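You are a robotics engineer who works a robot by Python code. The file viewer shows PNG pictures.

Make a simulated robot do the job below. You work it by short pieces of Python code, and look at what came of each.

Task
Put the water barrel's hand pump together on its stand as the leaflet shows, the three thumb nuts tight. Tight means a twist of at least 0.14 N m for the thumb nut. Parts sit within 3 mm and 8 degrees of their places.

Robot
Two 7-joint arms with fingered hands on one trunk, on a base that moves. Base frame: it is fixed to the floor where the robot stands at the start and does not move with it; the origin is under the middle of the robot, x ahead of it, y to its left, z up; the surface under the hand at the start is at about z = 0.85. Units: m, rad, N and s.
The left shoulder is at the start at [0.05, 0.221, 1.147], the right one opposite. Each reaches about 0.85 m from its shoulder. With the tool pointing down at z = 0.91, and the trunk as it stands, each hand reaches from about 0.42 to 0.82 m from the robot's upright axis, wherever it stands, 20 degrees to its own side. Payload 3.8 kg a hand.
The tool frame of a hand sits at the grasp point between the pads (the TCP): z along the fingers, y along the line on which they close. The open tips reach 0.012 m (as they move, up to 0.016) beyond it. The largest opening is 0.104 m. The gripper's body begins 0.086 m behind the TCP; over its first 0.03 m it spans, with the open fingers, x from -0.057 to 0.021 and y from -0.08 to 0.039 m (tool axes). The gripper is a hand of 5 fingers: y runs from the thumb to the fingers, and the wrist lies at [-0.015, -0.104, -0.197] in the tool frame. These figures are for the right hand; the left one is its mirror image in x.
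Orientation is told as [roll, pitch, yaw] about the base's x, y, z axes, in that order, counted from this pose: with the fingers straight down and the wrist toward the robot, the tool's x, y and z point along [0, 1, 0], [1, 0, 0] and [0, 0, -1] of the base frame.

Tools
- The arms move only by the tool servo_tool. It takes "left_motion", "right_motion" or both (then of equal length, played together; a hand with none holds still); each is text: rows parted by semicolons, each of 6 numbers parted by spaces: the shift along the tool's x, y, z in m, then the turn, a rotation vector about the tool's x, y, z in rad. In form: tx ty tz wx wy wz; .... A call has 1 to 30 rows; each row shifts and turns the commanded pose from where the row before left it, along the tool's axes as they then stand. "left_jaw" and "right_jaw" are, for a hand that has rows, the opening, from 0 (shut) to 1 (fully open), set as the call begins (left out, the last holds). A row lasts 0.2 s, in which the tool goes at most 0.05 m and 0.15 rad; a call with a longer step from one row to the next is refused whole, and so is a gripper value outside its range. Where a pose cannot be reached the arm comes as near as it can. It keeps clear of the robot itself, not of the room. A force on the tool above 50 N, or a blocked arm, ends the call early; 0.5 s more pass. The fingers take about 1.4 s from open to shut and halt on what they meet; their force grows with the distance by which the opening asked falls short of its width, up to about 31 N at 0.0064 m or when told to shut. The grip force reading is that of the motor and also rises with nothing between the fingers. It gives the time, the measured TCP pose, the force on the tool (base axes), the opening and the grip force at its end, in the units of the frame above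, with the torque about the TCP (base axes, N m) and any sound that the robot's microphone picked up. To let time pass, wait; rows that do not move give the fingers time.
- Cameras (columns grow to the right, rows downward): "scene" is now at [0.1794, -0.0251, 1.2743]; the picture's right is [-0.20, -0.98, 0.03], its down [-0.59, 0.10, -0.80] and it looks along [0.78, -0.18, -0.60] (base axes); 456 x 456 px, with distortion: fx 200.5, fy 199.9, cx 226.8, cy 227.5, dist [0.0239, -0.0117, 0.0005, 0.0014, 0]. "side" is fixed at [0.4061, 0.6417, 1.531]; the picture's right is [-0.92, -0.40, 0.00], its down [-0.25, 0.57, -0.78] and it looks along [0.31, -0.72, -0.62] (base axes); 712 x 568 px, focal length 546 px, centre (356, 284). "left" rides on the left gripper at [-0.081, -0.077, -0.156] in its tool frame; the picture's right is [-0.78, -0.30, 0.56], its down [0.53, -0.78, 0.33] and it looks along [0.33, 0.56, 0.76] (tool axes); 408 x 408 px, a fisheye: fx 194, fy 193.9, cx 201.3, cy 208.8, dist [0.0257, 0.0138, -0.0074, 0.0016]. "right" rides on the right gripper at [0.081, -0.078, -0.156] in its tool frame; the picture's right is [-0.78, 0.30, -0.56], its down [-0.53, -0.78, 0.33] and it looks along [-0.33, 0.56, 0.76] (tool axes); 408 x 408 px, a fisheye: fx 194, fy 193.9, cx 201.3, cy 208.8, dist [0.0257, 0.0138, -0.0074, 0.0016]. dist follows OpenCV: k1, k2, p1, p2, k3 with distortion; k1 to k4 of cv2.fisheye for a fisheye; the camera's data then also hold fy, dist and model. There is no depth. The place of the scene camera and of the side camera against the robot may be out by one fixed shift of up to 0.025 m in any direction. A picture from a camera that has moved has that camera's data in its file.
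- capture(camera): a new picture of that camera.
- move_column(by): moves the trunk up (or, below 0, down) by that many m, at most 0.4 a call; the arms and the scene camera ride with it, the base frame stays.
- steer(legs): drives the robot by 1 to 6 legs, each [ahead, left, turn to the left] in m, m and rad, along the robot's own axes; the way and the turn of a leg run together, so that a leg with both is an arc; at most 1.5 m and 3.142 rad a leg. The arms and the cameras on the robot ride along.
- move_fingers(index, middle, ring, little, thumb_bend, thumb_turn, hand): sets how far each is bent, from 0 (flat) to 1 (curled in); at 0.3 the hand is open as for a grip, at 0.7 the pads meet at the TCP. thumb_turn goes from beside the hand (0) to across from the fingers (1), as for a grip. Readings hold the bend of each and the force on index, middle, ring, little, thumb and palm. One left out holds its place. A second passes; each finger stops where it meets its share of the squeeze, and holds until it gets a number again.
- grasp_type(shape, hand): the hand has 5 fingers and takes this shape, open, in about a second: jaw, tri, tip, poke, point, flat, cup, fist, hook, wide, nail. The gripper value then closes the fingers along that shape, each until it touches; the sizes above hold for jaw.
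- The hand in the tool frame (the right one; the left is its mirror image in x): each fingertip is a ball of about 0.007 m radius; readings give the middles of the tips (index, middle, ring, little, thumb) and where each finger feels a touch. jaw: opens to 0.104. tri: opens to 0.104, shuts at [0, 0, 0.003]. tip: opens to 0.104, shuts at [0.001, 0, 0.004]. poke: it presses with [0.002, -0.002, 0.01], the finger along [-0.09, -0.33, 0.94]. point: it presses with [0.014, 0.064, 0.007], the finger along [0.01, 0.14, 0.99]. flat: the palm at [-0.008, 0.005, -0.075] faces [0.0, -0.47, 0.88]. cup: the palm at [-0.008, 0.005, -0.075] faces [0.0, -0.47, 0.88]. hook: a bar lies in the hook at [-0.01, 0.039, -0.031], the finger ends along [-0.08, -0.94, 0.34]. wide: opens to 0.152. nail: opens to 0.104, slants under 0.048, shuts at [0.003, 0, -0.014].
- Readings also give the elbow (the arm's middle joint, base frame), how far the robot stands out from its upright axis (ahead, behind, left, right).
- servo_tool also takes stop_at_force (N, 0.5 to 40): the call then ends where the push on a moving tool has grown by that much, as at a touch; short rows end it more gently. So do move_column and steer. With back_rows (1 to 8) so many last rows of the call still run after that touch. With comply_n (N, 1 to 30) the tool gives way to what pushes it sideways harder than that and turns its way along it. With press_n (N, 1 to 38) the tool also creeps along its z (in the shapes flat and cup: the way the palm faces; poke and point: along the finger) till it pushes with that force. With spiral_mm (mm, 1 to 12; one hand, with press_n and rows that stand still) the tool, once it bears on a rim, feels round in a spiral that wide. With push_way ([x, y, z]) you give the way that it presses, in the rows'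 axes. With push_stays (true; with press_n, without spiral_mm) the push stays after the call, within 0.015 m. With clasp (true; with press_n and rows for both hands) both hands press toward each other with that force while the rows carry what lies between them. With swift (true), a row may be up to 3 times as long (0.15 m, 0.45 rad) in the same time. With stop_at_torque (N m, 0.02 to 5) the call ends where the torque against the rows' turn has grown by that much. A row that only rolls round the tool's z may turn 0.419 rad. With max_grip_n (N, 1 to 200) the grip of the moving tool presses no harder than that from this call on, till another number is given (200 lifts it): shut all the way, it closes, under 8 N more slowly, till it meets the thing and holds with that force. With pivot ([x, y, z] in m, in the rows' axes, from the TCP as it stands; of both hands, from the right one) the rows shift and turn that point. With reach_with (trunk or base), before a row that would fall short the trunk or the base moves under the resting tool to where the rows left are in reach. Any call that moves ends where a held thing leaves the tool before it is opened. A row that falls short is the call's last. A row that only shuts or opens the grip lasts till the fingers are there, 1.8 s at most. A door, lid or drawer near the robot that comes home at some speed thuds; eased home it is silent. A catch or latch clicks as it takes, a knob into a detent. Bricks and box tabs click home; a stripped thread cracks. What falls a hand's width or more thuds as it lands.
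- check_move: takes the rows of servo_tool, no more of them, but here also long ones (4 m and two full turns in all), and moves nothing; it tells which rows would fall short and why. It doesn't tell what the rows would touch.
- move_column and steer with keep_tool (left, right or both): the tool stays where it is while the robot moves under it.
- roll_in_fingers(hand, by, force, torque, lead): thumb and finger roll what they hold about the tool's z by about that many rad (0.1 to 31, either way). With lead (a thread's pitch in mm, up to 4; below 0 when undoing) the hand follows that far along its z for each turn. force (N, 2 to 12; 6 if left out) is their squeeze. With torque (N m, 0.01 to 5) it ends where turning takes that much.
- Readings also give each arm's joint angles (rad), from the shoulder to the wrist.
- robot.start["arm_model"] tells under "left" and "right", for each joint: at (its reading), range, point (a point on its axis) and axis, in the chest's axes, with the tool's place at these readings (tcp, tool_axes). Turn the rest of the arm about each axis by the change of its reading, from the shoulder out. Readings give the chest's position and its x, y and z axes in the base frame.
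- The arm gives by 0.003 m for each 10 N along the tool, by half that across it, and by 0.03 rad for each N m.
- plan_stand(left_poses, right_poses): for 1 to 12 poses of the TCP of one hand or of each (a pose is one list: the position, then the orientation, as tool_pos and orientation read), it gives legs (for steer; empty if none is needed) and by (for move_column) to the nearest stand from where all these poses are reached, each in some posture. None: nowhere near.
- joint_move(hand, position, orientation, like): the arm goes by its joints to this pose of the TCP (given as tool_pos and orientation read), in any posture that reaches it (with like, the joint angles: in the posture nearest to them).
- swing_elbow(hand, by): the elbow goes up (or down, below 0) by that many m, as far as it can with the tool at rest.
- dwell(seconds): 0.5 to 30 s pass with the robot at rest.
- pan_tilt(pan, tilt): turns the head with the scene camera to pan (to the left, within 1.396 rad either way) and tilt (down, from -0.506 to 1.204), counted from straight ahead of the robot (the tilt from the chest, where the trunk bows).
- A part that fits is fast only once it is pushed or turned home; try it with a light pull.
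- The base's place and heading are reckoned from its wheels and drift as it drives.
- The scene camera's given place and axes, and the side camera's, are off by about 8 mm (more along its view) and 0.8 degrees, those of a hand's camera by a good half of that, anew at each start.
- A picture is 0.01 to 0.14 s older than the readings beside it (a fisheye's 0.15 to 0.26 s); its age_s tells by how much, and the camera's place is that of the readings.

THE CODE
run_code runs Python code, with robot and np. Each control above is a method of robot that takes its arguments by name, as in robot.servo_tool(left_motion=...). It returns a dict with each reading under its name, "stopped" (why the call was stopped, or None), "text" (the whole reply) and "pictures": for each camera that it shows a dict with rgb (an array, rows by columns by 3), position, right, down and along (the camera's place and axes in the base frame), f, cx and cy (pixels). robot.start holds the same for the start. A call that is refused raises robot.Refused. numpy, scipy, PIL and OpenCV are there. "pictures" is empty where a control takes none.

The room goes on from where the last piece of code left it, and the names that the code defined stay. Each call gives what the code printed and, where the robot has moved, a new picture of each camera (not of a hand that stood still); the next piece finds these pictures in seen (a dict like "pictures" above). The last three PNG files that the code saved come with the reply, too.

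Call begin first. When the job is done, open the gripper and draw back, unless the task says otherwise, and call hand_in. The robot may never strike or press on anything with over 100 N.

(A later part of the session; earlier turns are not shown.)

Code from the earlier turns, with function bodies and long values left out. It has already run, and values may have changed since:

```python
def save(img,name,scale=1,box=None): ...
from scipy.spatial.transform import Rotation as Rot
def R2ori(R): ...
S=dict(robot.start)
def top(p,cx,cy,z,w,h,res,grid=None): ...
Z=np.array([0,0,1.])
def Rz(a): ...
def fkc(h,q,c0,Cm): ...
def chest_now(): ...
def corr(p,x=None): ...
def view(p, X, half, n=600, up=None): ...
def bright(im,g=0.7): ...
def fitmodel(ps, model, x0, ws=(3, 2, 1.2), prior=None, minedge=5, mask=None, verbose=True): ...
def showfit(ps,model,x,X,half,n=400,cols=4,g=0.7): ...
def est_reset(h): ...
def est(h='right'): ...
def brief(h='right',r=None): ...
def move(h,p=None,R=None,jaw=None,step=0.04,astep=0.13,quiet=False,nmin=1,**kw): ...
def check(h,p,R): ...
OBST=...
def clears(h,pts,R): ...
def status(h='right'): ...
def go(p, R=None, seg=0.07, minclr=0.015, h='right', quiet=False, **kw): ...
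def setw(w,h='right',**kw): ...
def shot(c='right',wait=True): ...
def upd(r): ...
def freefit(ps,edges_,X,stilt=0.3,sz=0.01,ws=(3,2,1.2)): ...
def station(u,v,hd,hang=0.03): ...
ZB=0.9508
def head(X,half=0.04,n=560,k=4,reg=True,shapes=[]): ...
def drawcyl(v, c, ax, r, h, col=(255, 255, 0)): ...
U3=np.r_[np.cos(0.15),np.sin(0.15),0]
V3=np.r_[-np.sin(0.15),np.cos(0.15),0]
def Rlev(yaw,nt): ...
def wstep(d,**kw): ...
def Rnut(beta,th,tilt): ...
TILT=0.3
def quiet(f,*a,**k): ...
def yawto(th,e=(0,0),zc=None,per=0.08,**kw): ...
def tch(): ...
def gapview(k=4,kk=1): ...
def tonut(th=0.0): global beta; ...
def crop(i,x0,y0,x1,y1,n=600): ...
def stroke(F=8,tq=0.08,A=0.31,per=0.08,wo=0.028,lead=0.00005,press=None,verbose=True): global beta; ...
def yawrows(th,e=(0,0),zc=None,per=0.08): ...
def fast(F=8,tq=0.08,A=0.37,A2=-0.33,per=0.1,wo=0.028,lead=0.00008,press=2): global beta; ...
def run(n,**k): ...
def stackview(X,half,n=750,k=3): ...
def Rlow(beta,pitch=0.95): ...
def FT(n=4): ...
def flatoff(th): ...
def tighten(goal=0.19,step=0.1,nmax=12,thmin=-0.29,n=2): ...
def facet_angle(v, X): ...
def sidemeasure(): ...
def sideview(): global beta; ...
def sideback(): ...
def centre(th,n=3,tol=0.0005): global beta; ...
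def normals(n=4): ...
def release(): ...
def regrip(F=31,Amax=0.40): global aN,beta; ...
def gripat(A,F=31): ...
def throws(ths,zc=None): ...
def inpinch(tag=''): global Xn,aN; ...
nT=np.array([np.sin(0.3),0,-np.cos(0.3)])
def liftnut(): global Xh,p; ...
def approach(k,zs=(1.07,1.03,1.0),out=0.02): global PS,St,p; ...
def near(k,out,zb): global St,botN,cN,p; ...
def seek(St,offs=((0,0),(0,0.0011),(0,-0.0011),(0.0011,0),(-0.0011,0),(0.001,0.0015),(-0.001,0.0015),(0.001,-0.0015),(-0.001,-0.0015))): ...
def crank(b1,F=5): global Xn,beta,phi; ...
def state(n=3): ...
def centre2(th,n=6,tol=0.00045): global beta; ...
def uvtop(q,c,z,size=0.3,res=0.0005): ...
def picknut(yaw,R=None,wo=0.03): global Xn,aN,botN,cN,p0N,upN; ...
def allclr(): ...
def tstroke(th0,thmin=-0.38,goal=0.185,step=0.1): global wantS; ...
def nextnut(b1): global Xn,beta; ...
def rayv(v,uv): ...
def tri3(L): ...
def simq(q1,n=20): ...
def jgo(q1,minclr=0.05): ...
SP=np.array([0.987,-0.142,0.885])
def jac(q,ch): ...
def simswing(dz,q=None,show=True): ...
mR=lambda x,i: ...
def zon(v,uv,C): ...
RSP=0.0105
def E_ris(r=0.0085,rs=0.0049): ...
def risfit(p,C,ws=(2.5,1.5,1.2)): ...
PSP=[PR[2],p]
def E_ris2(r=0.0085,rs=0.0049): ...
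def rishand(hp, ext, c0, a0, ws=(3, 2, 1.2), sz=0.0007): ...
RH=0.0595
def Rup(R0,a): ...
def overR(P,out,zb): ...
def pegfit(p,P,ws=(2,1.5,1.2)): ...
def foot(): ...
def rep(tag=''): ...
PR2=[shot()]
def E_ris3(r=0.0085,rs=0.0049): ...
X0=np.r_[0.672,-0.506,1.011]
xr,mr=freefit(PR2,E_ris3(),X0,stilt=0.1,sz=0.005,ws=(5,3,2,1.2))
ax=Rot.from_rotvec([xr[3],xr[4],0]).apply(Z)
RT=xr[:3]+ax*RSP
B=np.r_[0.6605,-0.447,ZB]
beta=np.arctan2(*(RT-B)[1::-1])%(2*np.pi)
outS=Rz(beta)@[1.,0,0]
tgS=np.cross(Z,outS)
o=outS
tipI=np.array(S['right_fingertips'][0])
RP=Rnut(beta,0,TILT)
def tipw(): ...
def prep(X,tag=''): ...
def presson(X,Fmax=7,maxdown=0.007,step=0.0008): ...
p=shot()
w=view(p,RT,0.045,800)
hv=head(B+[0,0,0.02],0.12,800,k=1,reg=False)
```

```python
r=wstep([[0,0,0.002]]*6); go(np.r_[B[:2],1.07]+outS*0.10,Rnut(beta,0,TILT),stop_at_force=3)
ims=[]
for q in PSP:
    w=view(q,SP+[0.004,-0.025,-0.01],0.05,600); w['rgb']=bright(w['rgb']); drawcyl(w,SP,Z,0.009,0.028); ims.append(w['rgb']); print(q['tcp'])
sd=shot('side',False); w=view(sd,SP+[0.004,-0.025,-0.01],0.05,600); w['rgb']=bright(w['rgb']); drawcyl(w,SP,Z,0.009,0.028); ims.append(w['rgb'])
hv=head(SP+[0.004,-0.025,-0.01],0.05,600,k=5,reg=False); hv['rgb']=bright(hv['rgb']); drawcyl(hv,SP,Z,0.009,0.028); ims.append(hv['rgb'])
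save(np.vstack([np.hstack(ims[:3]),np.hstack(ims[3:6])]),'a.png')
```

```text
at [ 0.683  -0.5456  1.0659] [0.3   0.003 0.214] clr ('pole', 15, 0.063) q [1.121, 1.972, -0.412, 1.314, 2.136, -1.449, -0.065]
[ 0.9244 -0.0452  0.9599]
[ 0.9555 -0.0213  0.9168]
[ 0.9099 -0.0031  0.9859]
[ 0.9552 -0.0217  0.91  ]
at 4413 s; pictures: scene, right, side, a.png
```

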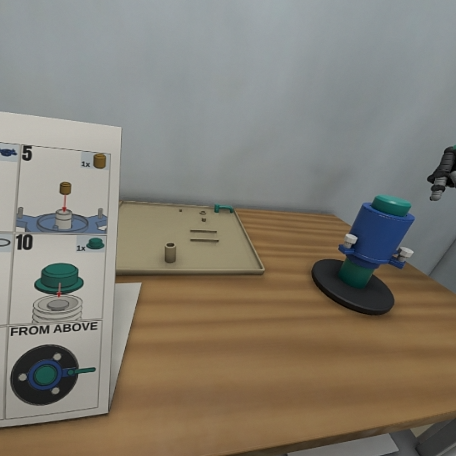

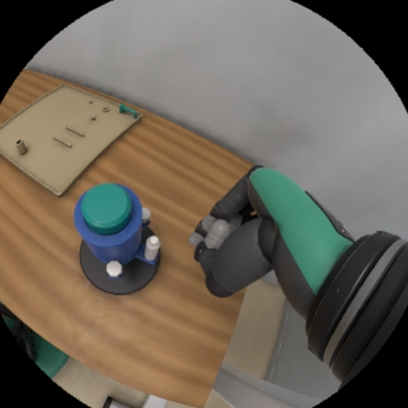

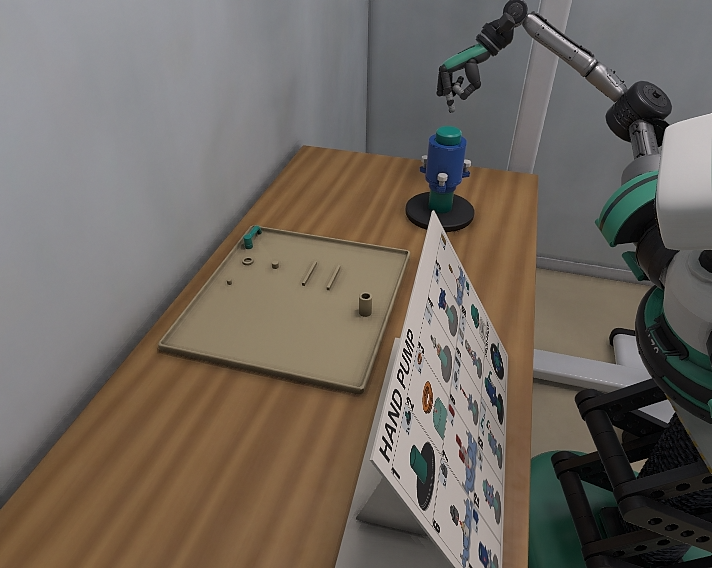

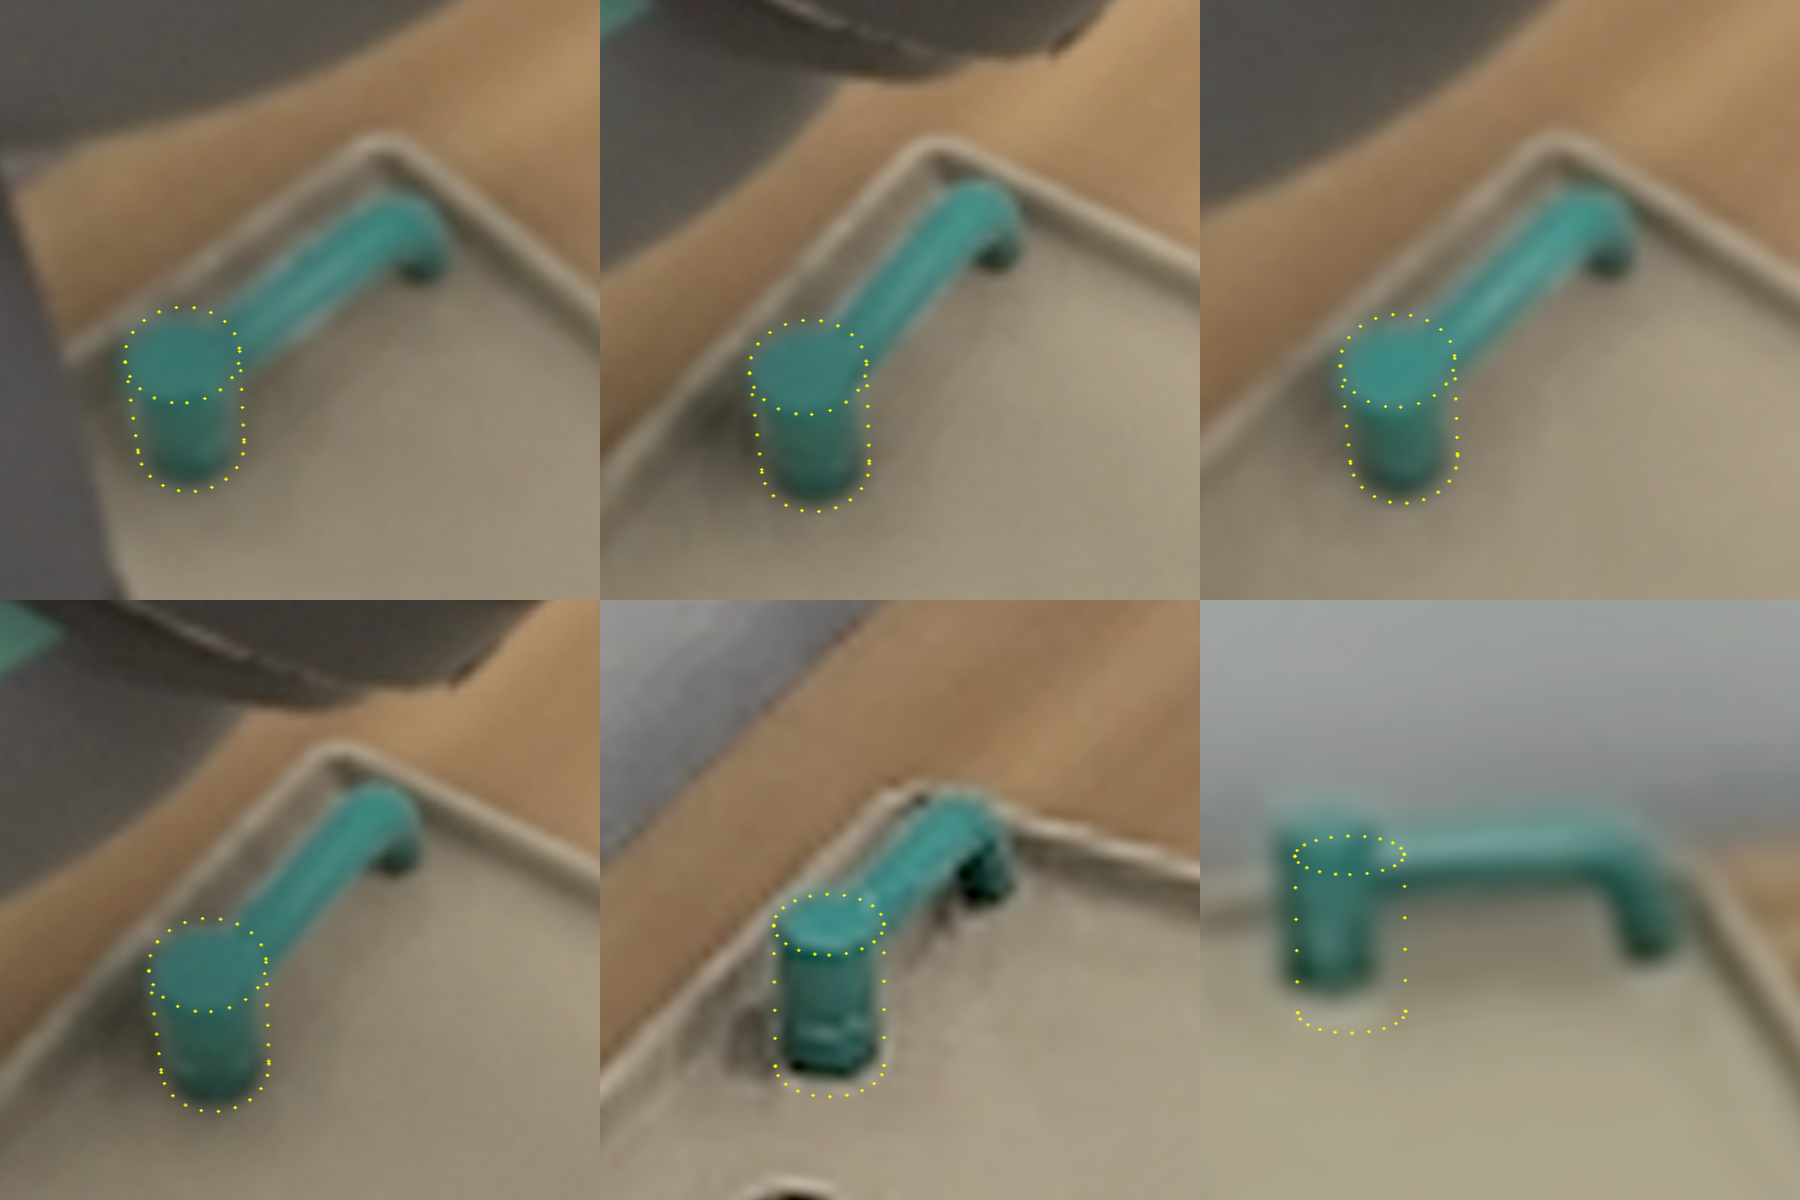

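```python
mS=lambda x,i:[(x[:3],Z,[('c',-0.001,x[3],-100,60,0,10),('c',-0.001,x[3],200,260,0,5),('s',-0.022,-0.008,x[4],1,1,4),('s',-0.022,-0.008,x[4],-1,1,4),('c',0.857-x[2]+0.0005,x[4]-0.0002,-70,70,1,8)])]
x0=np.r_[SP[:2],0.883,0.009,0.008]
xS=fitmodel(PSP,mS,x0,prior=lambda x:(x-x0)/np.array([.01,.01,.004,.002,.002])*0.5); save(showfit(PSP,mS,xS,xS[:3]-[0,0,0.01],0.03,450),'a.png')
def chest_at(u,v,hd,zc=1.021):
    h=np.radians(hd+8.6); b=u*U3+v*V3; Rh=Rz(h); return b+Rh@[0.058,0,zc],Rh@Rot.from_rotvec([0,0.32,0]).as_matrix()
def ik(q,P,R_,ch,ez=None):
    q=np.array(q,float)
    for i in range(150):
        J,Je,P0,R0=jac(q,ch); e=np.r_[P-P0[-1],Rot.from_matrix(R_@R0.T).as_rotvec()*0.3]; J=J*np.r_[1,1,1,.3,.3,.3][:,None]
        dq=J.T@np.linalg.solve(J@J.T+1e-5*np.eye(6),e); q+=dq*min(1,0.15/max(np.abs(dq).max(),1e-9))
        if np.linalg.norm(e)<2e-4: break
    return q,np.linalg.norm(e),P0,R0
OBST['outlet']=(RT[:2].copy(),0.012,1.025)
print(chest_at(0.0302,-0.1822,15.87),S['chest position'],S['chest axes'])
for st in ((0.052,-0.135,45),(0.052,-0.09,45),(0.052,-0.05,45),(0.052,-0.09,40),(0.052,-0.05,38),(0.052,-0.02,35)):
    ch=chest_at(*st)
    for yaw in (0.45,):
        q,e,P0,R0=ik([-0.1,1.99,0.26,0.9,2.4,-1.06,-0.18],np.r_[xS[:2],0.879],Rlev(yaw,np.array([np.sin(.15),0,-np.cos(.15)])),ch)
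        c=clears('right',P0,R0); print(st,yaw,np.round(q,2),'%.4f'%e,P0[3],{k:round(float(v.min()),3) for k,v in c.items() if k in('board','table','wall','pump','core','holder')})
```

```text
fit [ 0.9861 -0.1409  0.8867  0.0085  0.0072] n 103 med 0.21
(array([ 0.1099, -0.1516,  1.021 ]), array([[ 0.864 , -0.4142,  0.2863],
       [ 0.3932,  0.9102,  0.1303],
       [-0.3146,  0.    ,  0.9492]])) [0.1188, -0.1482, 1.0186] [[0.8627, 0.3935, -0.3177], [-0.415, 0.9098, 0.0], [0.2891, 0.1318, 0.9482]]
(0.052, -0.135, 45) 0.45 [-0.48  1.96  0.33  0.6   2.49 -0.95 -0.36] 0.0000 [ 0.5832 -0.2543  1.0714] {'board': 0.152, 'table': 0.118, 'wall': -0.01, 'pump': 0.094, 'core': 0.099, 'holder': 0.204}
(0.052, -0.09, 45) 0.45 [-0.75  1.99  0.24  0.31  3.11 -1.27 -1.09] 0.0497 [ 0.5889 -0.1807  1.0282] {'board': 0.09, 'table': 0.098, 'wall': 0.025, 'pump': 0.142, 'core': 0.167, 'holder': 0.125}
(0.052, -0.05, 45) 0.45 [-1.1   2.02  0.35  0.14  3.37 -1.68 -1.68] 0.1563 [ 0.5821 -0.1489  1.0188] {'board': 0.057, 'table': 0.057, 'wall': 0.091, 'pump': 0.173, 'core': 0.199, 'holder': 0.104}
(0.052, -0.09, 40) 0.45 [-1.19  2.22  0.5   0.09  3.26 -1.93 -1.96] 0.1760 [ 0.5868 -0.1744  1.0136] {'board': 0.093, 'table': 0.057, 'wall': 0.083, 'pump': 0.146, 'core': 0.173, 'holder': 0.113}
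(0.052, -0.05, 38) 0.45 [-1.2   2.26  0.48  0.08  3.19 -2.07 -2.21] 0.2149 [ 0.5782 -0.141   1.0125] {'board': 0.063, 'table': 0.055, 'wall': 0.086, 'pump': 0.18, 'core': 0.208, 'holder': 0.093}
(0.052, -0.02, 35) 0.45 [-1.2   2.31  0.48  0.08  3.15 -2.12 -2.31] 0.2491 [ 0.569  -0.1251  1.0127] {'board': 0.045, 'table': 0.057, 'wall': 0.093, 'pump': 0.198, 'core': 0.226, 'holder': 0.084}
at 4413 s; pictures: a.png
```

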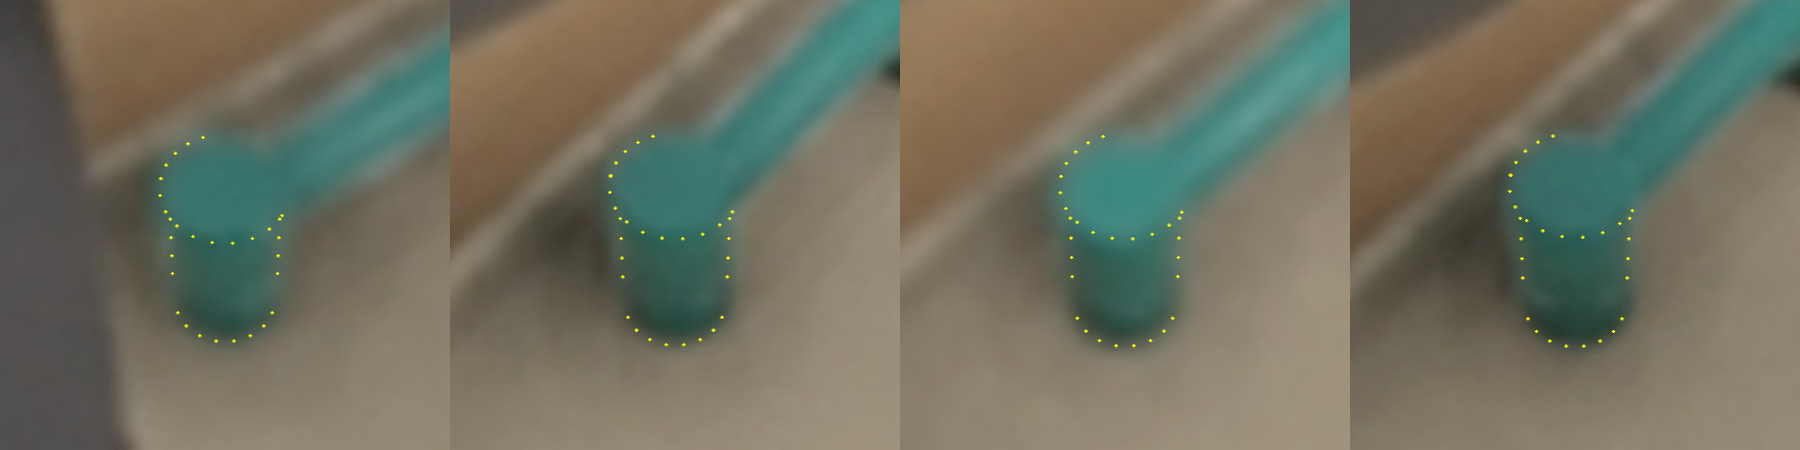

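```python
SP=np.array([0.9861,-0.1409,0.8855])
def elbow_up(z=1.18):
    if S['right_elbow'][2]<z-0.02 and S['right_joint angles'][1]>1.7:
        upd(robot.swing_elbow(hand='right',by=float(min(0.12,z-S['right_elbow'][2])))); est_reset('right')
    status()
elbow_up(); go([0.74,-0.53,1.10],Rlev(0.2,nT),minclr=0.02); elbow_up(1.2); go([0.78,-0.44,1.125],Rlev(0.1,nT),minclr=0.02); elbow_up(1.22)
go([0.785,-0.364,1.13],Rlev(-0.05,nT),minclr=0.02); elbow_up(1.23)
r=upd(robot.grasp_type(shape='tri',hand='right')); est_reset('right')
for w_ in (0.03,0.022,0.015,0.008):
    quiet(setw,w_); print(w_,S['right_width'],(np.array(S['right_fingertips'])*1e3).round(1).tolist())
```

```text
right q [0.796, 2.299, -0.579, 1.318, 2.665, -1.222, -0.312] elbow uv [ 0.195 -0.603] z 1.181 clr ('pole', 15, 0.063) chest z 1.0196
NOT MOVED: right hand would fall short: row 5 (row 5: joint 5, 6 at its end (1 is at the shoulder); short by 0.013 m and 0.122 rad; the last pose is in reach with the trunk moved by 0.15 m; with reach_with the robot looks for a place from which the rows are in reach)
Traceback (most recent call last):
  File "code351", line 6, in <module>
    elbow_up(); go([0.74,-0.53,1.10],Rlev(0.2,nT),minclr=0.02); elbow_up(1.2); go([0.78,-0.44,1.125],Rlev(0.1,nT),minclr=0.02); elbow_up(1.22)
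                ~~^^^^^^^^^^^^^^^^^^^^^^^^^^^^^^^^^^^^^^^^^^^^
  File "code37", line 6, in go
    if 'every row' not in t: print('NOT MOVED:',t); raise RuntimeError('reach')
                                                    ^^^^^^^^^^^^^^^^^^^^^^^^^^^
RuntimeError: reach
at 4414 s; pictures: scene, side
```

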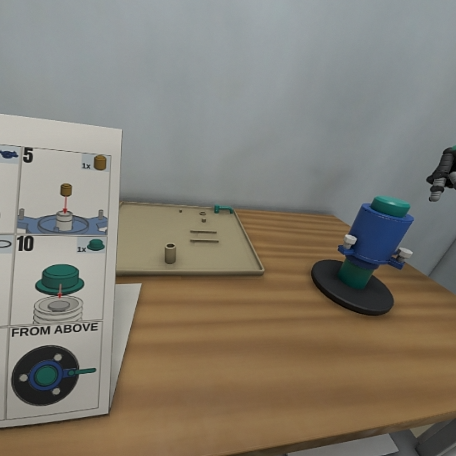

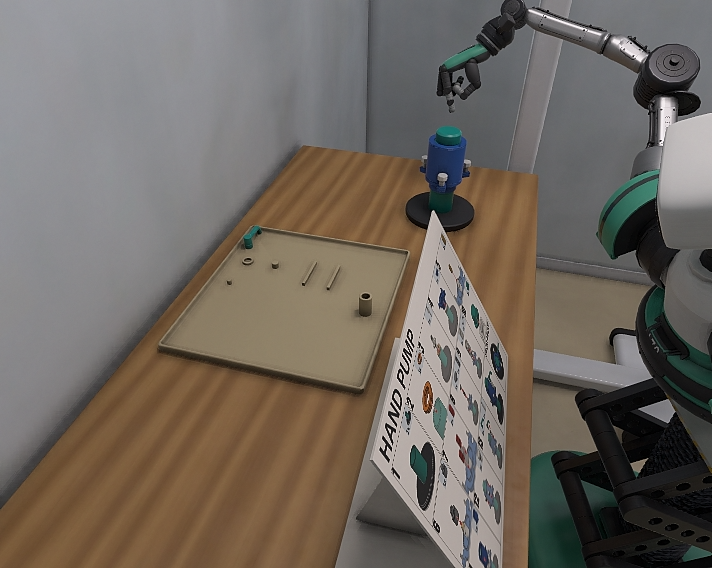

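```python
go([0.70,-0.52,1.11],Rlev(0.15,nT),minclr=0.02); status(); go([0.755,-0.45,1.125],Rlev(0.05,nT),minclr=0.02); elbow_up(1.2)
go([0.78,-0.364,1.13],Rlev(-0.05,nT),minclr=0.02); elbow_up(1.23)
r=upd(robot.grasp_type(shape='tri',hand='right')); est_reset('right')
for w_ in (0.03,0.022,0.015,0.008):
    quiet(setw,w_); print(w_,S['right_width'],(np.array(S['right_fingertips'])*1e3).round(1).tolist())
```

```text
NOT MOVED: right hand would fall short: row 4, 5 (row 4: joint 5, 6 at its end (1 is at the shoulder); short by 0.005 m and 0.035 rad; no clear posture reaches the last pose from here; it does with the base 0.0 m ahead and -0.1 to the left; it does with the tool turned by [-0.035, -0.384, -0.349] rad about the base axes; with reach_with the robot looks for a place from which the rows are in reach)
Traceback (most recent call last):
  File "code352", line 1, in <module>
    go([0.70,-0.52,1.11],Rlev(0.15,nT),minclr=0.02); status(); go([0.755,-0.45,1.125],Rlev(0.05,nT),minclr=0.02); elbow_up(1.2)
    ~~^^^^^^^^^^^^^^^^^^^^^^^^^^^^^^^^^^^^^^^^^^^^^
  File "code37", line 6, in go
    if 'every row' not in t: print('NOT MOVED:',t); raise RuntimeError('reach')
                                                    ^^^^^^^^^^^^^^^^^^^^^^^^^^^
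RuntimeError: reach
at 4414 s; pictures: scene, side
```

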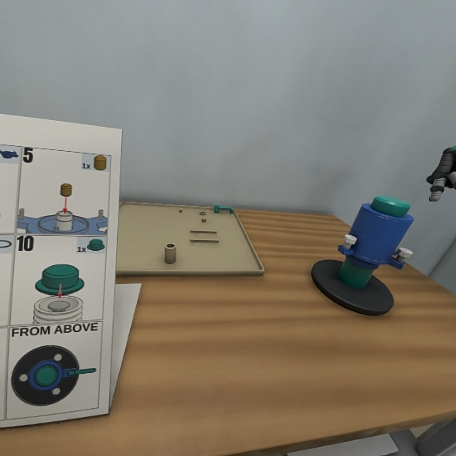

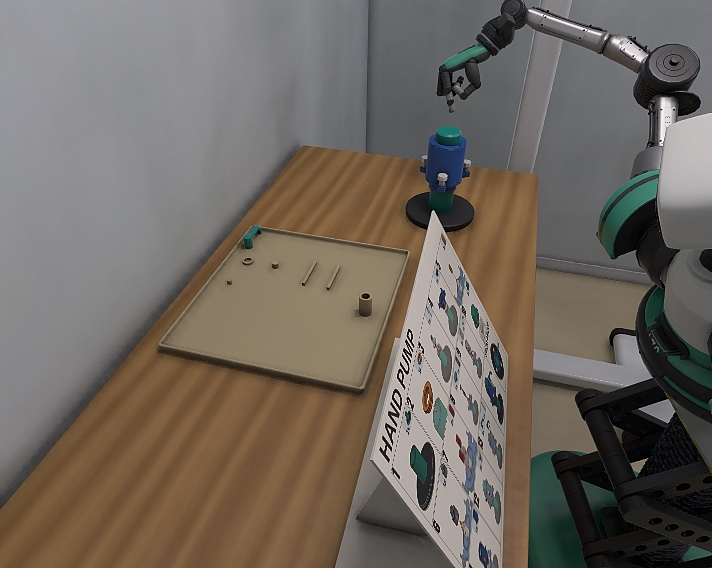

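```python
print(nT,R2ori(Rlev(0.15,nT)),est()[0],R2ori(est()[1]))
upd(robot.swing_elbow(hand='right',by=-0.05)); est_reset('right'); status()
for P,y in (([0.68,-0.548,1.11],0.2),([0.70,-0.52,1.11],0.15),([0.74,-0.53,1.10],0.2),([0.765,-0.47,1.12],0.2),([0.76,-0.50,1.07],0.2)): print(P,check('right',P,Rlev(y,nT))[:160])
```

```text
[ 0.2955  0.     -0.9553] [-0.2982  0.092   0.1362] [ 0.6828 -0.5457  1.066 ] [0.3   0.004 0.215]
right q [1.005, 2.086, -0.463, 1.321, 2.307, -1.353, -0.131] elbow uv [ 0.202 -0.634] z 1.127 clr ('pole', 15, 0.064) chest z 1.0199
[0.68, -0.548, 1.11] right hand would fall short: row 5 (row 5: joint 6 at its end (1 is at the shoulder); short by 0.01 m and 0.122 rad; the last pose is in reach with the trunk mo
[0.7, -0.52, 1.11] right hand would fall short: row 4, 5 (row 4: joint 6 at its end (1 is at the shoulder); short by 0.005 m and 0.035 rad; no clear posture reaches the last pose 
[0.74, -0.53, 1.1] right hand would fall short: row 5 (row 5: joint 5, 6 at its end (1 is at the shoulder); short by 0.013 m and 0.122 rad; the last pose is in reach with the trun
[0.765, -0.47, 1.12] right hand would fall short: row 3, 4, 5 (row 3: the arm is stretched; short by 0.007 m and 0.035 rad; no clear posture reaches the last pose from here; it does
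[0.76, -0.5, 1.07] right hand would fall short: row 5 (row 5: joint 5, 6 at its end (1 is at the shoulder); short by 0.012 m and 0.087 rad; no clear posture reaches the last pose
at 4415 s; pictures: scene, side
```

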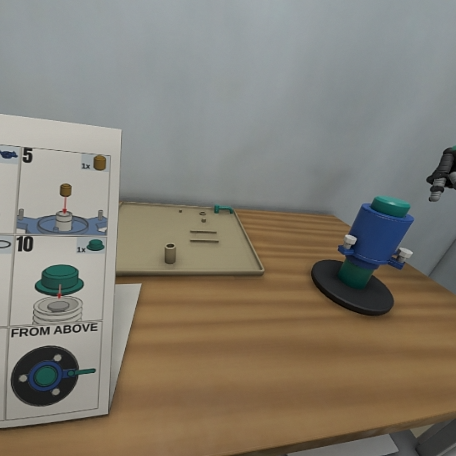

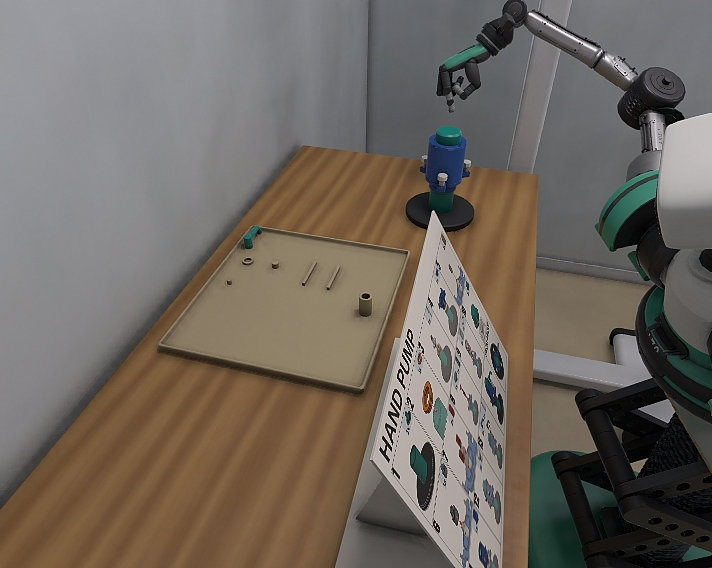

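```python
print(R0)
import types
used={}
for n,f in list(globals().items()):
    if isinstance(f,types.FunctionType):
        def names(c):
            s=set(c.co_names)
            for k in c.co_consts:
                if isinstance(k,types.CodeType): s|=names(k)
            return s
        for g in names(f.__code__): used.setdefault(g,[]).append(n)
for g in ('R0','P0','q','e','c','ch','st','yaw','x0','xS','mS','ax','xr','mr','RT','RP','RH','RSP','RC','RI','SP','PR','PEG','P2','C0','F0','T1','B0','w','a','b','v','d','o','F','P','y','im','ps','pa','pb','va','vb','hv','sd','sc','qT','q0','pp','RR','RR_','Ry','Cs','C_','C2','X0','Xs','Xh','AB','Pg','tri3','zon','foot','rep','prep','ik','jac','best','src'):
    if g in used: print(g,used[g])
```

```text
[[-0.6611 -0.7425 -0.1084]
 [-0.7501  0.6571  0.0741]
 [ 0.0161  0.1303 -0.9913]]
R0 ['ori2R', 'R2ori', 'inhand_base']
RH ['E_ris', 'E_ris2', 'E_ris3']
RSP ['E_ris', 'E_ris2', 'E_ris3']
PEG ['rep']
hv ['both']
Xs ['locS']
Xh ['locH', 'liftnut']
foot ['rep']
prep ['presson']
jac ['ik', 'bundle', 'bundle2', 'simswing']
at 4415 s; pictures: none, as the robot has not moved
```

```python
R0=np.array([[0,1.,0],[1.,0,0],[0,0,-1.]]); est_reset('right'); est_reset('left')
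Rf=fkc('right',S['right_joint angles'],*chest_now())[1]; print(R2ori(Rlev(0.15,nT)),np.linalg.norm(Rot.from_matrix(Rf.T@est()[1]).as_rotvec()))
assert np.linalg.norm(Rot.from_matrix(Rf.T@est()[1]).as_rotvec())<0.03
go([0.72,-0.53,1.11],Rlev(0.2,nT),minclr=0.02); status(); go([0.765,-0.46,1.125],Rlev(0.1,nT),minclr=0.02); elbow_up(1.2)
go([0.78,-0.364,1.13],Rlev(-0.05,nT),minclr=0.02); elbow_up(1.23)
r=upd(robot.grasp_type(shape='tri',hand='right')); est_reset('right')
for w_ in (0.03,0.022,0.015,0.008):
    quiet(setw,w_); print(w_,S['right_width'],(np.array(S['right_fingertips'])*1e3).round(1).tolist())
```

```text
[0.3  0.   0.15] 0.0022347049563500167
at [ 0.7192 -0.5283  1.1113] [ 0.299 -0.002  0.201] clr ('pole', 15, 0.096) q [0.611, 2.091, -0.086, 1.093, 2.337, -1.408, -0.115]
right q [0.611, 2.091, -0.086, 1.093, 2.337, -1.408, -0.115] elbow uv [ 0.248 -0.614] z 1.153 clr ('pole', 15, 0.096) chest z 1.0199
at [ 0.7638 -0.4622  1.1287] [0.299 0.001 0.099] clr ('pole', 11, 0.136) q [0.349, 2.225, 0.045, 1.077, 2.423, -1.274, 0.054]
right q [0.349, 2.225, 0.045, 1.077, 2.423, -1.274, 0.054] elbow uv [ 0.28 -0.58] z 1.185 clr ('core', 16, 0.165) chest z 1.0178
at [ 0.7796 -0.3644  1.1293] [ 0.299  0.    -0.052] clr ('core', 16, 0.161) q [0.267, 2.335, 0.155, 1.265, 2.309, -1.133, 0.461]
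right q [0.279, 2.419, 0.04, 1.264, 2.449, -1.08, 0.398] elbow uv [ 0.282 -0.539] z 1.225 clr ('core', 16, 0.163) chest z 1.0185
0.03 0.0316 [[9.9, 22.2, 3.2], [-8.4, 21.5, 3.1], [-24.9, -6.9, -54.9], [-36.2, -8.0, -61.2], [0.0, -22.6, 2.5]]
0.022 0.0228 [[9.0, 16.4, 4.2], [-9.1, 17.9, 4.4], [-24.2, -6.9, -56.2], [-37.1, -8.4, -62.1], [0.1, -17.2, 1.7]]
0.015 0.0158 [[9.6, 15.8, 3.8], [-9.1, 14.5, 4.5], [-24.6, -6.9, -54.1], [-37.1, -8.4, -62.1], [-0.1, -17.2, 3.2]]
0.008 0.0086 [[8.7, 11.3, 4.4], [-8.8, 10.9, 4.0], [-24.6, -6.9, -54.1], [-36.0, -8.2, -62.1], [0.8, -11.8, 3.0]]
at 4426 s; pictures: scene, right, side
```

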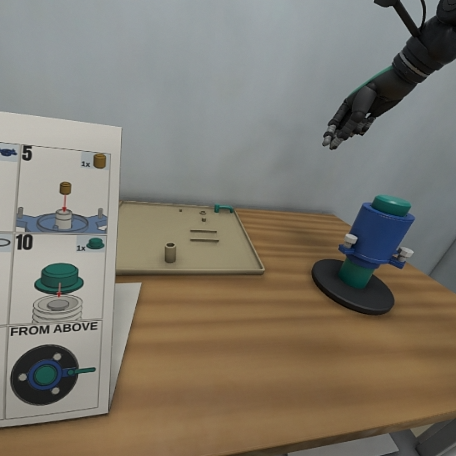

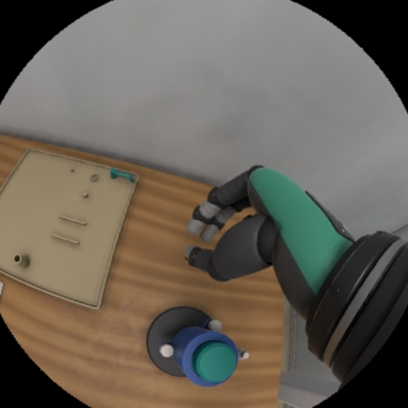

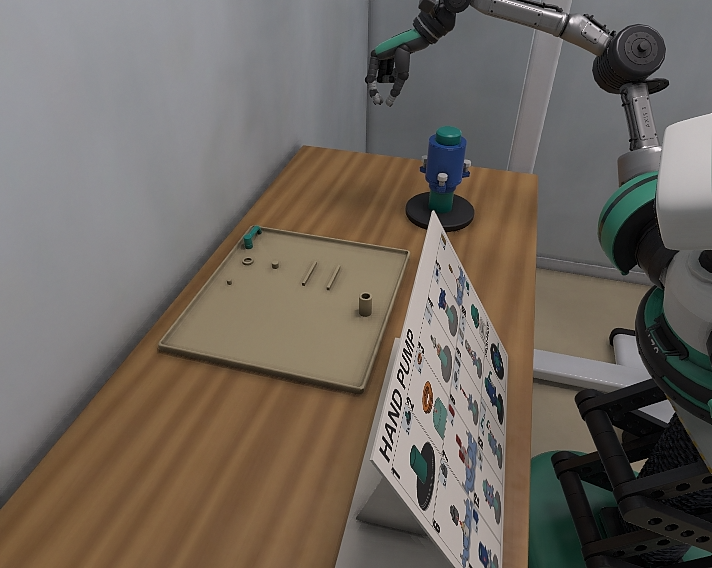

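```python
quiet(setw,0.028); station(0.052,-0.135,45,hang=0.0); brief()
nS=np.array([np.sin(0.15),0,-np.cos(0.15)]); wantG=np.array([0.0005,0.0005,0.0037])
def simik(P,R_):
    q_,e_,Pk,Rk=ik(S['right_joint angles'],np.asarray(P,float),R_,chest_now()); c_=clears('right',Pk,Rk); print(np.round(q_,2),'%.4f'%e_,Pk[3],{k:round(float(v.min()),3) for k,v in c_.items() if k in('board','table','wall','pump','core')})
for yw in (0.25,0.35): simik(SP-[0,0,0.005],Rlev(yw,nS))
go([0.88,-0.03,1.03],Rlev(0.35,nS),minclr=0.02,seg=0.04); elbow_up(1.17)
go([0.93,-0.09,0.97],Rlev(0.3,nS),minclr=0.02,seg=0.04); elbow_up(1.15); allclr()
p=shot(); w=view(p,SP+[0.004,-0.02,-0.01],0.06,800); w['rgb']=bright(w['rgb']); drawcyl(w,SP,Z,0.0085,0.0285); save(w,'a.png')
```

```text
sim ('table', 0, 0.125) tcp ends [0.7942 0.0612 1.1305] nearest pump 0.147
base [ 0.0574 -0.1351] 44.62777916765348 None [0.622, 0.366, 0.68, 0.558]
right q [0.279, 2.419, 0.042, 1.264, 2.449, -1.08, 0.398] elbow uv [ 0.446 -0.33 ] z 1.224 clr ('table', 0, 0.124) chest z 1.0184
right t=4430 pos [0.797  0.0529 1.1306] ori [0.301 0.001 0.449] F [0.5, -0.5, 0.1] T [-0.01, 0.0, -0.01] w 0.0278 grip 0.1 ff [0.0, 0.0, 0.1, 0.0, 0.0, 0.0]
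[-0.13  1.96 -0.    0.87  2.28 -0.81  0.02] 0.0000 [ 0.5742 -0.2779  1.0933] {'board': 0.16, 'table': 0.12, 'wall': -0.006, 'pump': 0.093, 'core': 0.084}
[-0.21  1.94  0.11  0.79  2.36 -0.87 -0.15] 0.0000 [ 0.5787 -0.2737  1.0843] {'board': 0.158, 'table': 0.118, 'wall': -0.008, 'pump': 0.088, 'core': 0.084}
at [ 0.88   -0.0297  1.03  ] [0.154 0.003 0.351] clr ('wall', 19, 0.081) q [0.272, 2.21, -0.056, 1.267, 2.142, -1.004, 0.37]
right q [0.272, 2.21, -0.056, 1.267, 2.142, -1.004, 0.37] elbow uv [ 0.476 -0.362] z 1.177 clr ('wall', 19, 0.081) chest z 1.0181
at [ 0.9302 -0.0901  0.9696] [ 0.152 -0.001  0.299] clr ('wall', 19, 0.041) q [0.241, 2.065, -0.126, 1.148, 2.103, -0.929, 0.255]
right q [0.241, 2.065, -0.126, 1.148, 2.103, -0.929, 0.255] elbow uv [ 0.493 -0.377] z 1.139 clr ('wall', 19, 0.041) chest z 1.0184
{'board': (0, 0.168), 'table': (0, 0.125), 'wall': (19, 0.041), 'pole': (6, 0.381), 'pump': (6, 0.125), 'core': (6, 0.099), 'holder': (16, 0.247), 'outlet': (6, 0.188)}
at 4437 s; pictures: scene, right, left, side, a.png
```

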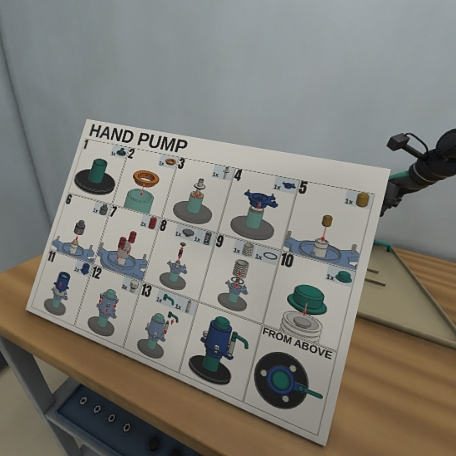

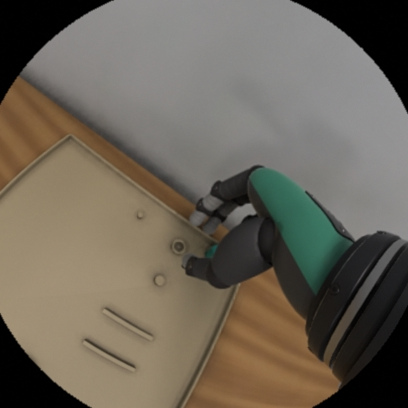

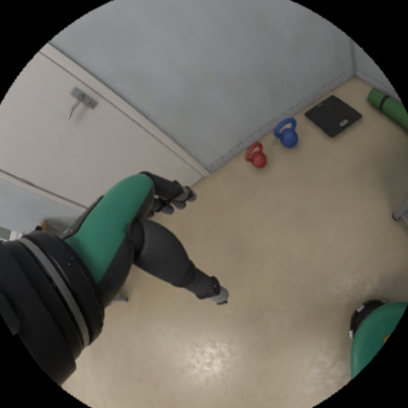

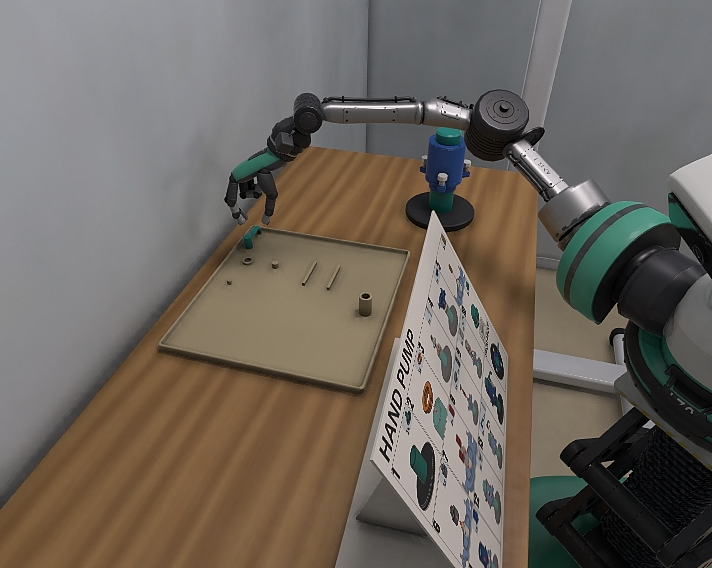

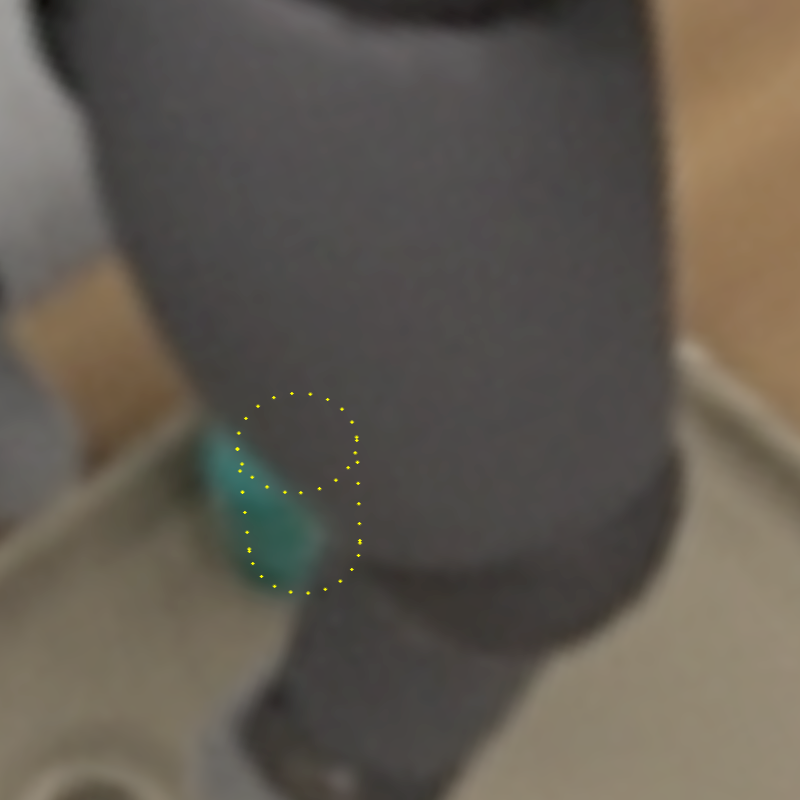

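```python
simik([0.965,-0.20,0.93],Rlev(0.25,nS))
go([0.96,-0.15,0.945],Rlev(0.25,nS),minclr=0.01,seg=0.035); pS1=shot(); allclr()
go([0.968,-0.195,0.93],Rlev(0.25,nS),minclr=0.01,seg=0.025); allclr(); pS2=shot()
ims=[]
for q_ in (pS1,pS2):
    w=view(q_,SP+[0.004,-0.02,-0.01],0.05,700); w['rgb']=bright(w['rgb']); drawcyl(w,SP,Z,0.0085,0.0285); ims.append(w['rgb'])
save(np.hstack(ims),'a.png'); save(bright(top(corr(pS2),0.99,-0.16,0.8855,0.1,0.1,0.000125,grid=0.01)),'b.png')
```

```text
[ 0.35  1.9  -0.22  0.92  2.08 -0.98  0.01] 0.0001 [ 0.551  -0.3221  1.094 ] {'board': 0.168, 'table': 0.122, 'wall': 0.024, 'pump': 0.076, 'core': 0.061}
at [ 0.9598 -0.1497  0.9453] [ 0.151 -0.001  0.251] clr ('wall', 19, 0.022) q [0.239, 1.96, -0.127, 0.997, 2.084, -0.949, 0.133]
{'board': (0, 0.168), 'table': (0, 0.125), 'wall': (19, 0.022), 'pole': (6, 0.372), 'pump': (6, 0.096), 'core': (6, 0.076), 'holder': (10, 0.257), 'outlet': (6, 0.165)}
at [ 0.968  -0.1952  0.9308] [0.147 0.    0.249] clr ('wall', 19, 0.02) q [0.297, 1.89, -0.155, 0.906, 2.066, -0.983, 0.017]
{'board': (0, 0.168), 'table': (1, 0.122), 'wall': (19, 0.02), 'pole': (6, 0.363), 'pump': (6, 0.076), 'core': (6, 0.062), 'holder': (10, 0.264), 'outlet': (6, 0.15)}
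at 4441 s; pictures: scene, right, side, a.png, b.png
```

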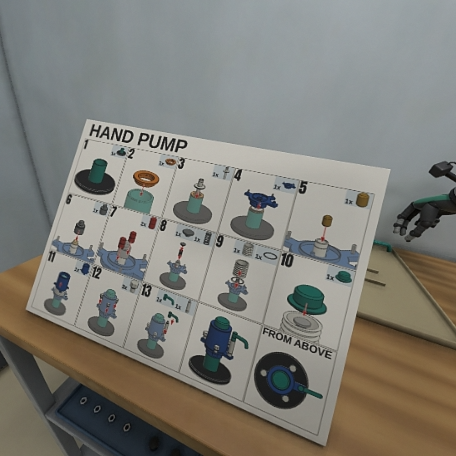

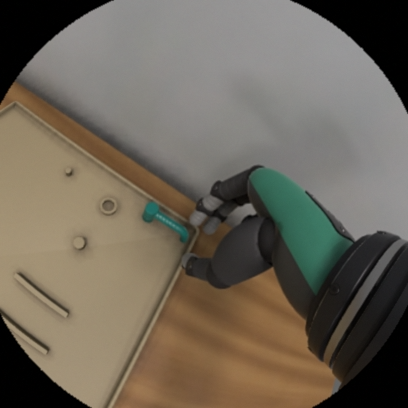

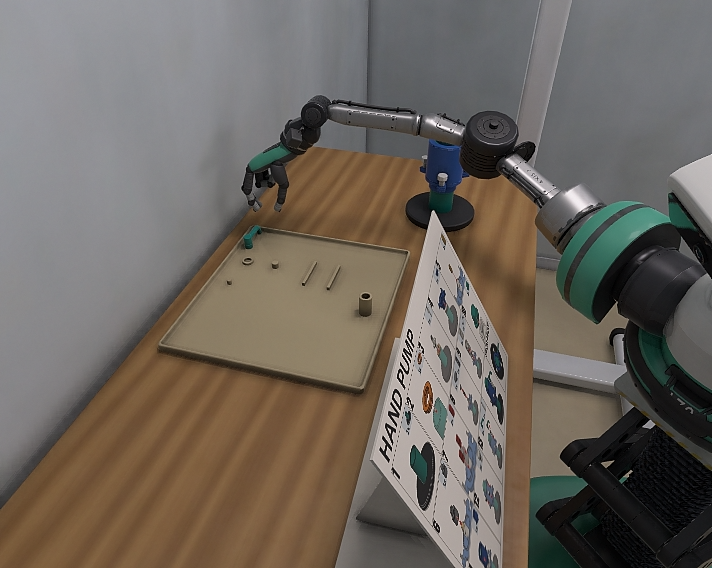

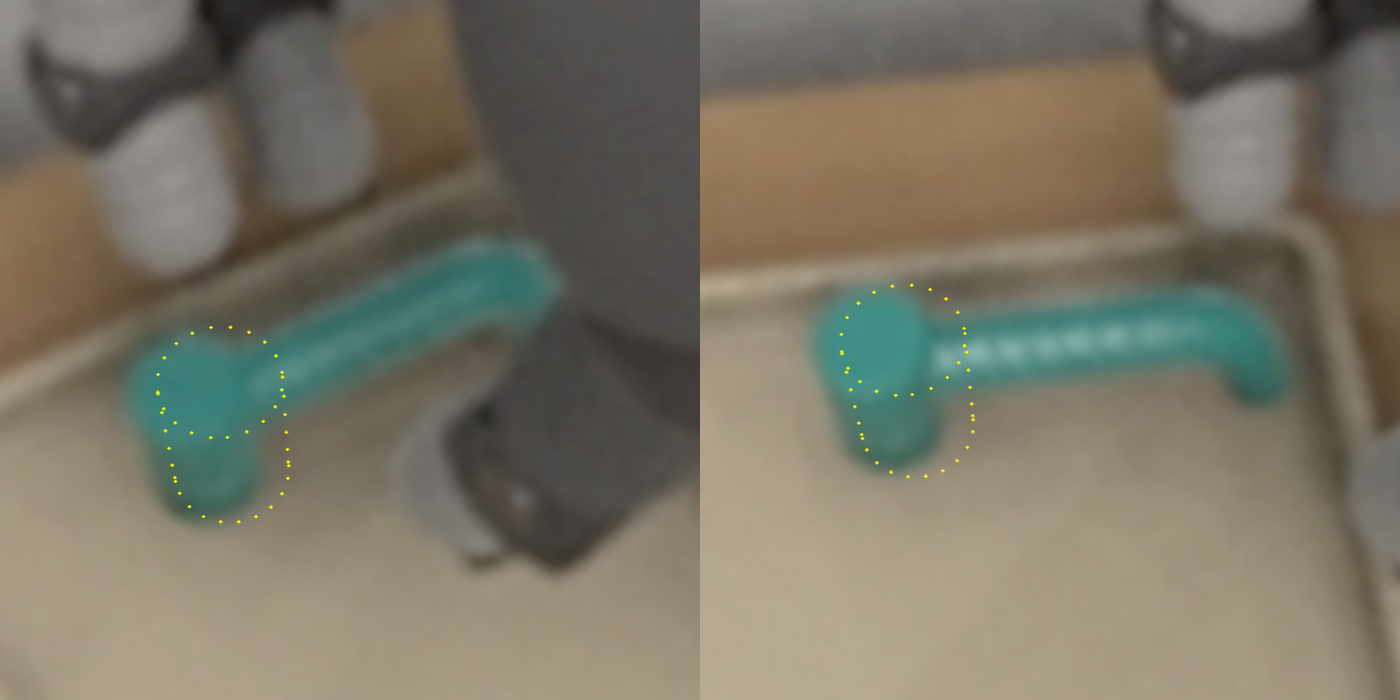

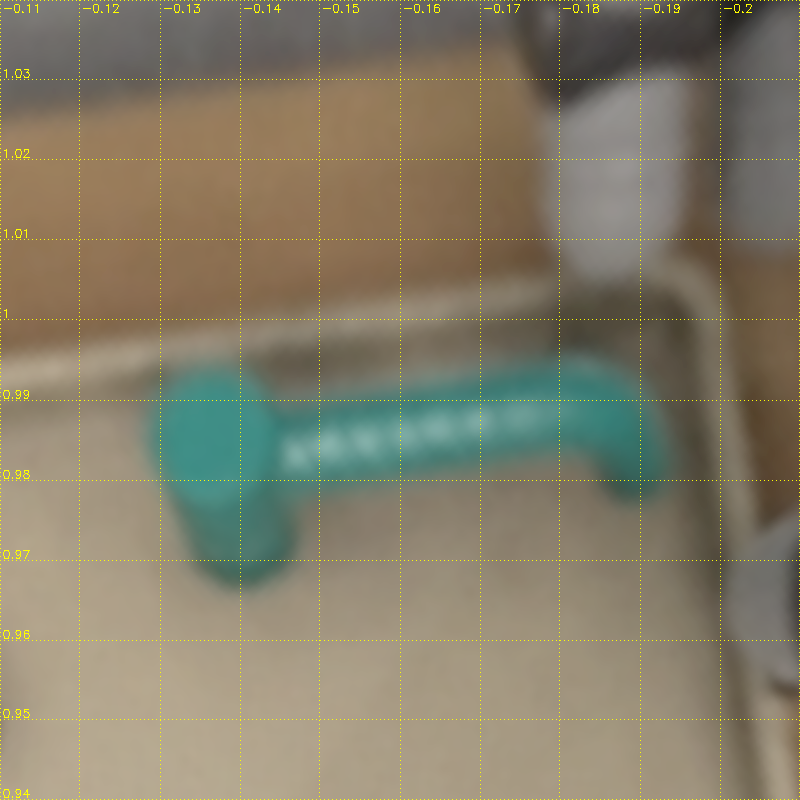

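```python
def teal(p):
    im=p['rgb'].astype(float); g=np.clip(128+(im[...,1]-im[...,0])*1.3,0,255).astype(np.uint8); q_=dict(p); q_['rgb']=np.dstack([g]*3); return q_
def E_sk(r=0.0085,rb=0.0078,h=0.028): return [('c',-0.0005,r,140,275,-1,12),('s',-0.024,-0.013,rb,-1,-1,4),('s',-0.024,-0.015,rb,1,-1,4),('c',-h+0.0005,rb,-75,75,-1,10)]
mS=lambda x,i:[(x[:3],Z,E_sk(x[3],x[4],x[2]-0.857))]
x0=np.r_[0.9855,-0.1365,0.8855,0.0085,0.0078]
xS=fitmodel([teal(pS1),teal(pS2)],mS,x0,prior=lambda x:(x-x0)/np.array([.01,.01,.003,.002,.002])*0.5); save(showfit([pS1,pS2],mS,xS,xS[:3]-[0,0,0.01],0.025,700),'a.png')
```

```text
fit [ 0.9862 -0.1371  0.8843  0.0088  0.0078] n 58 med 0.16
at 4441 s; pictures: a.png
```

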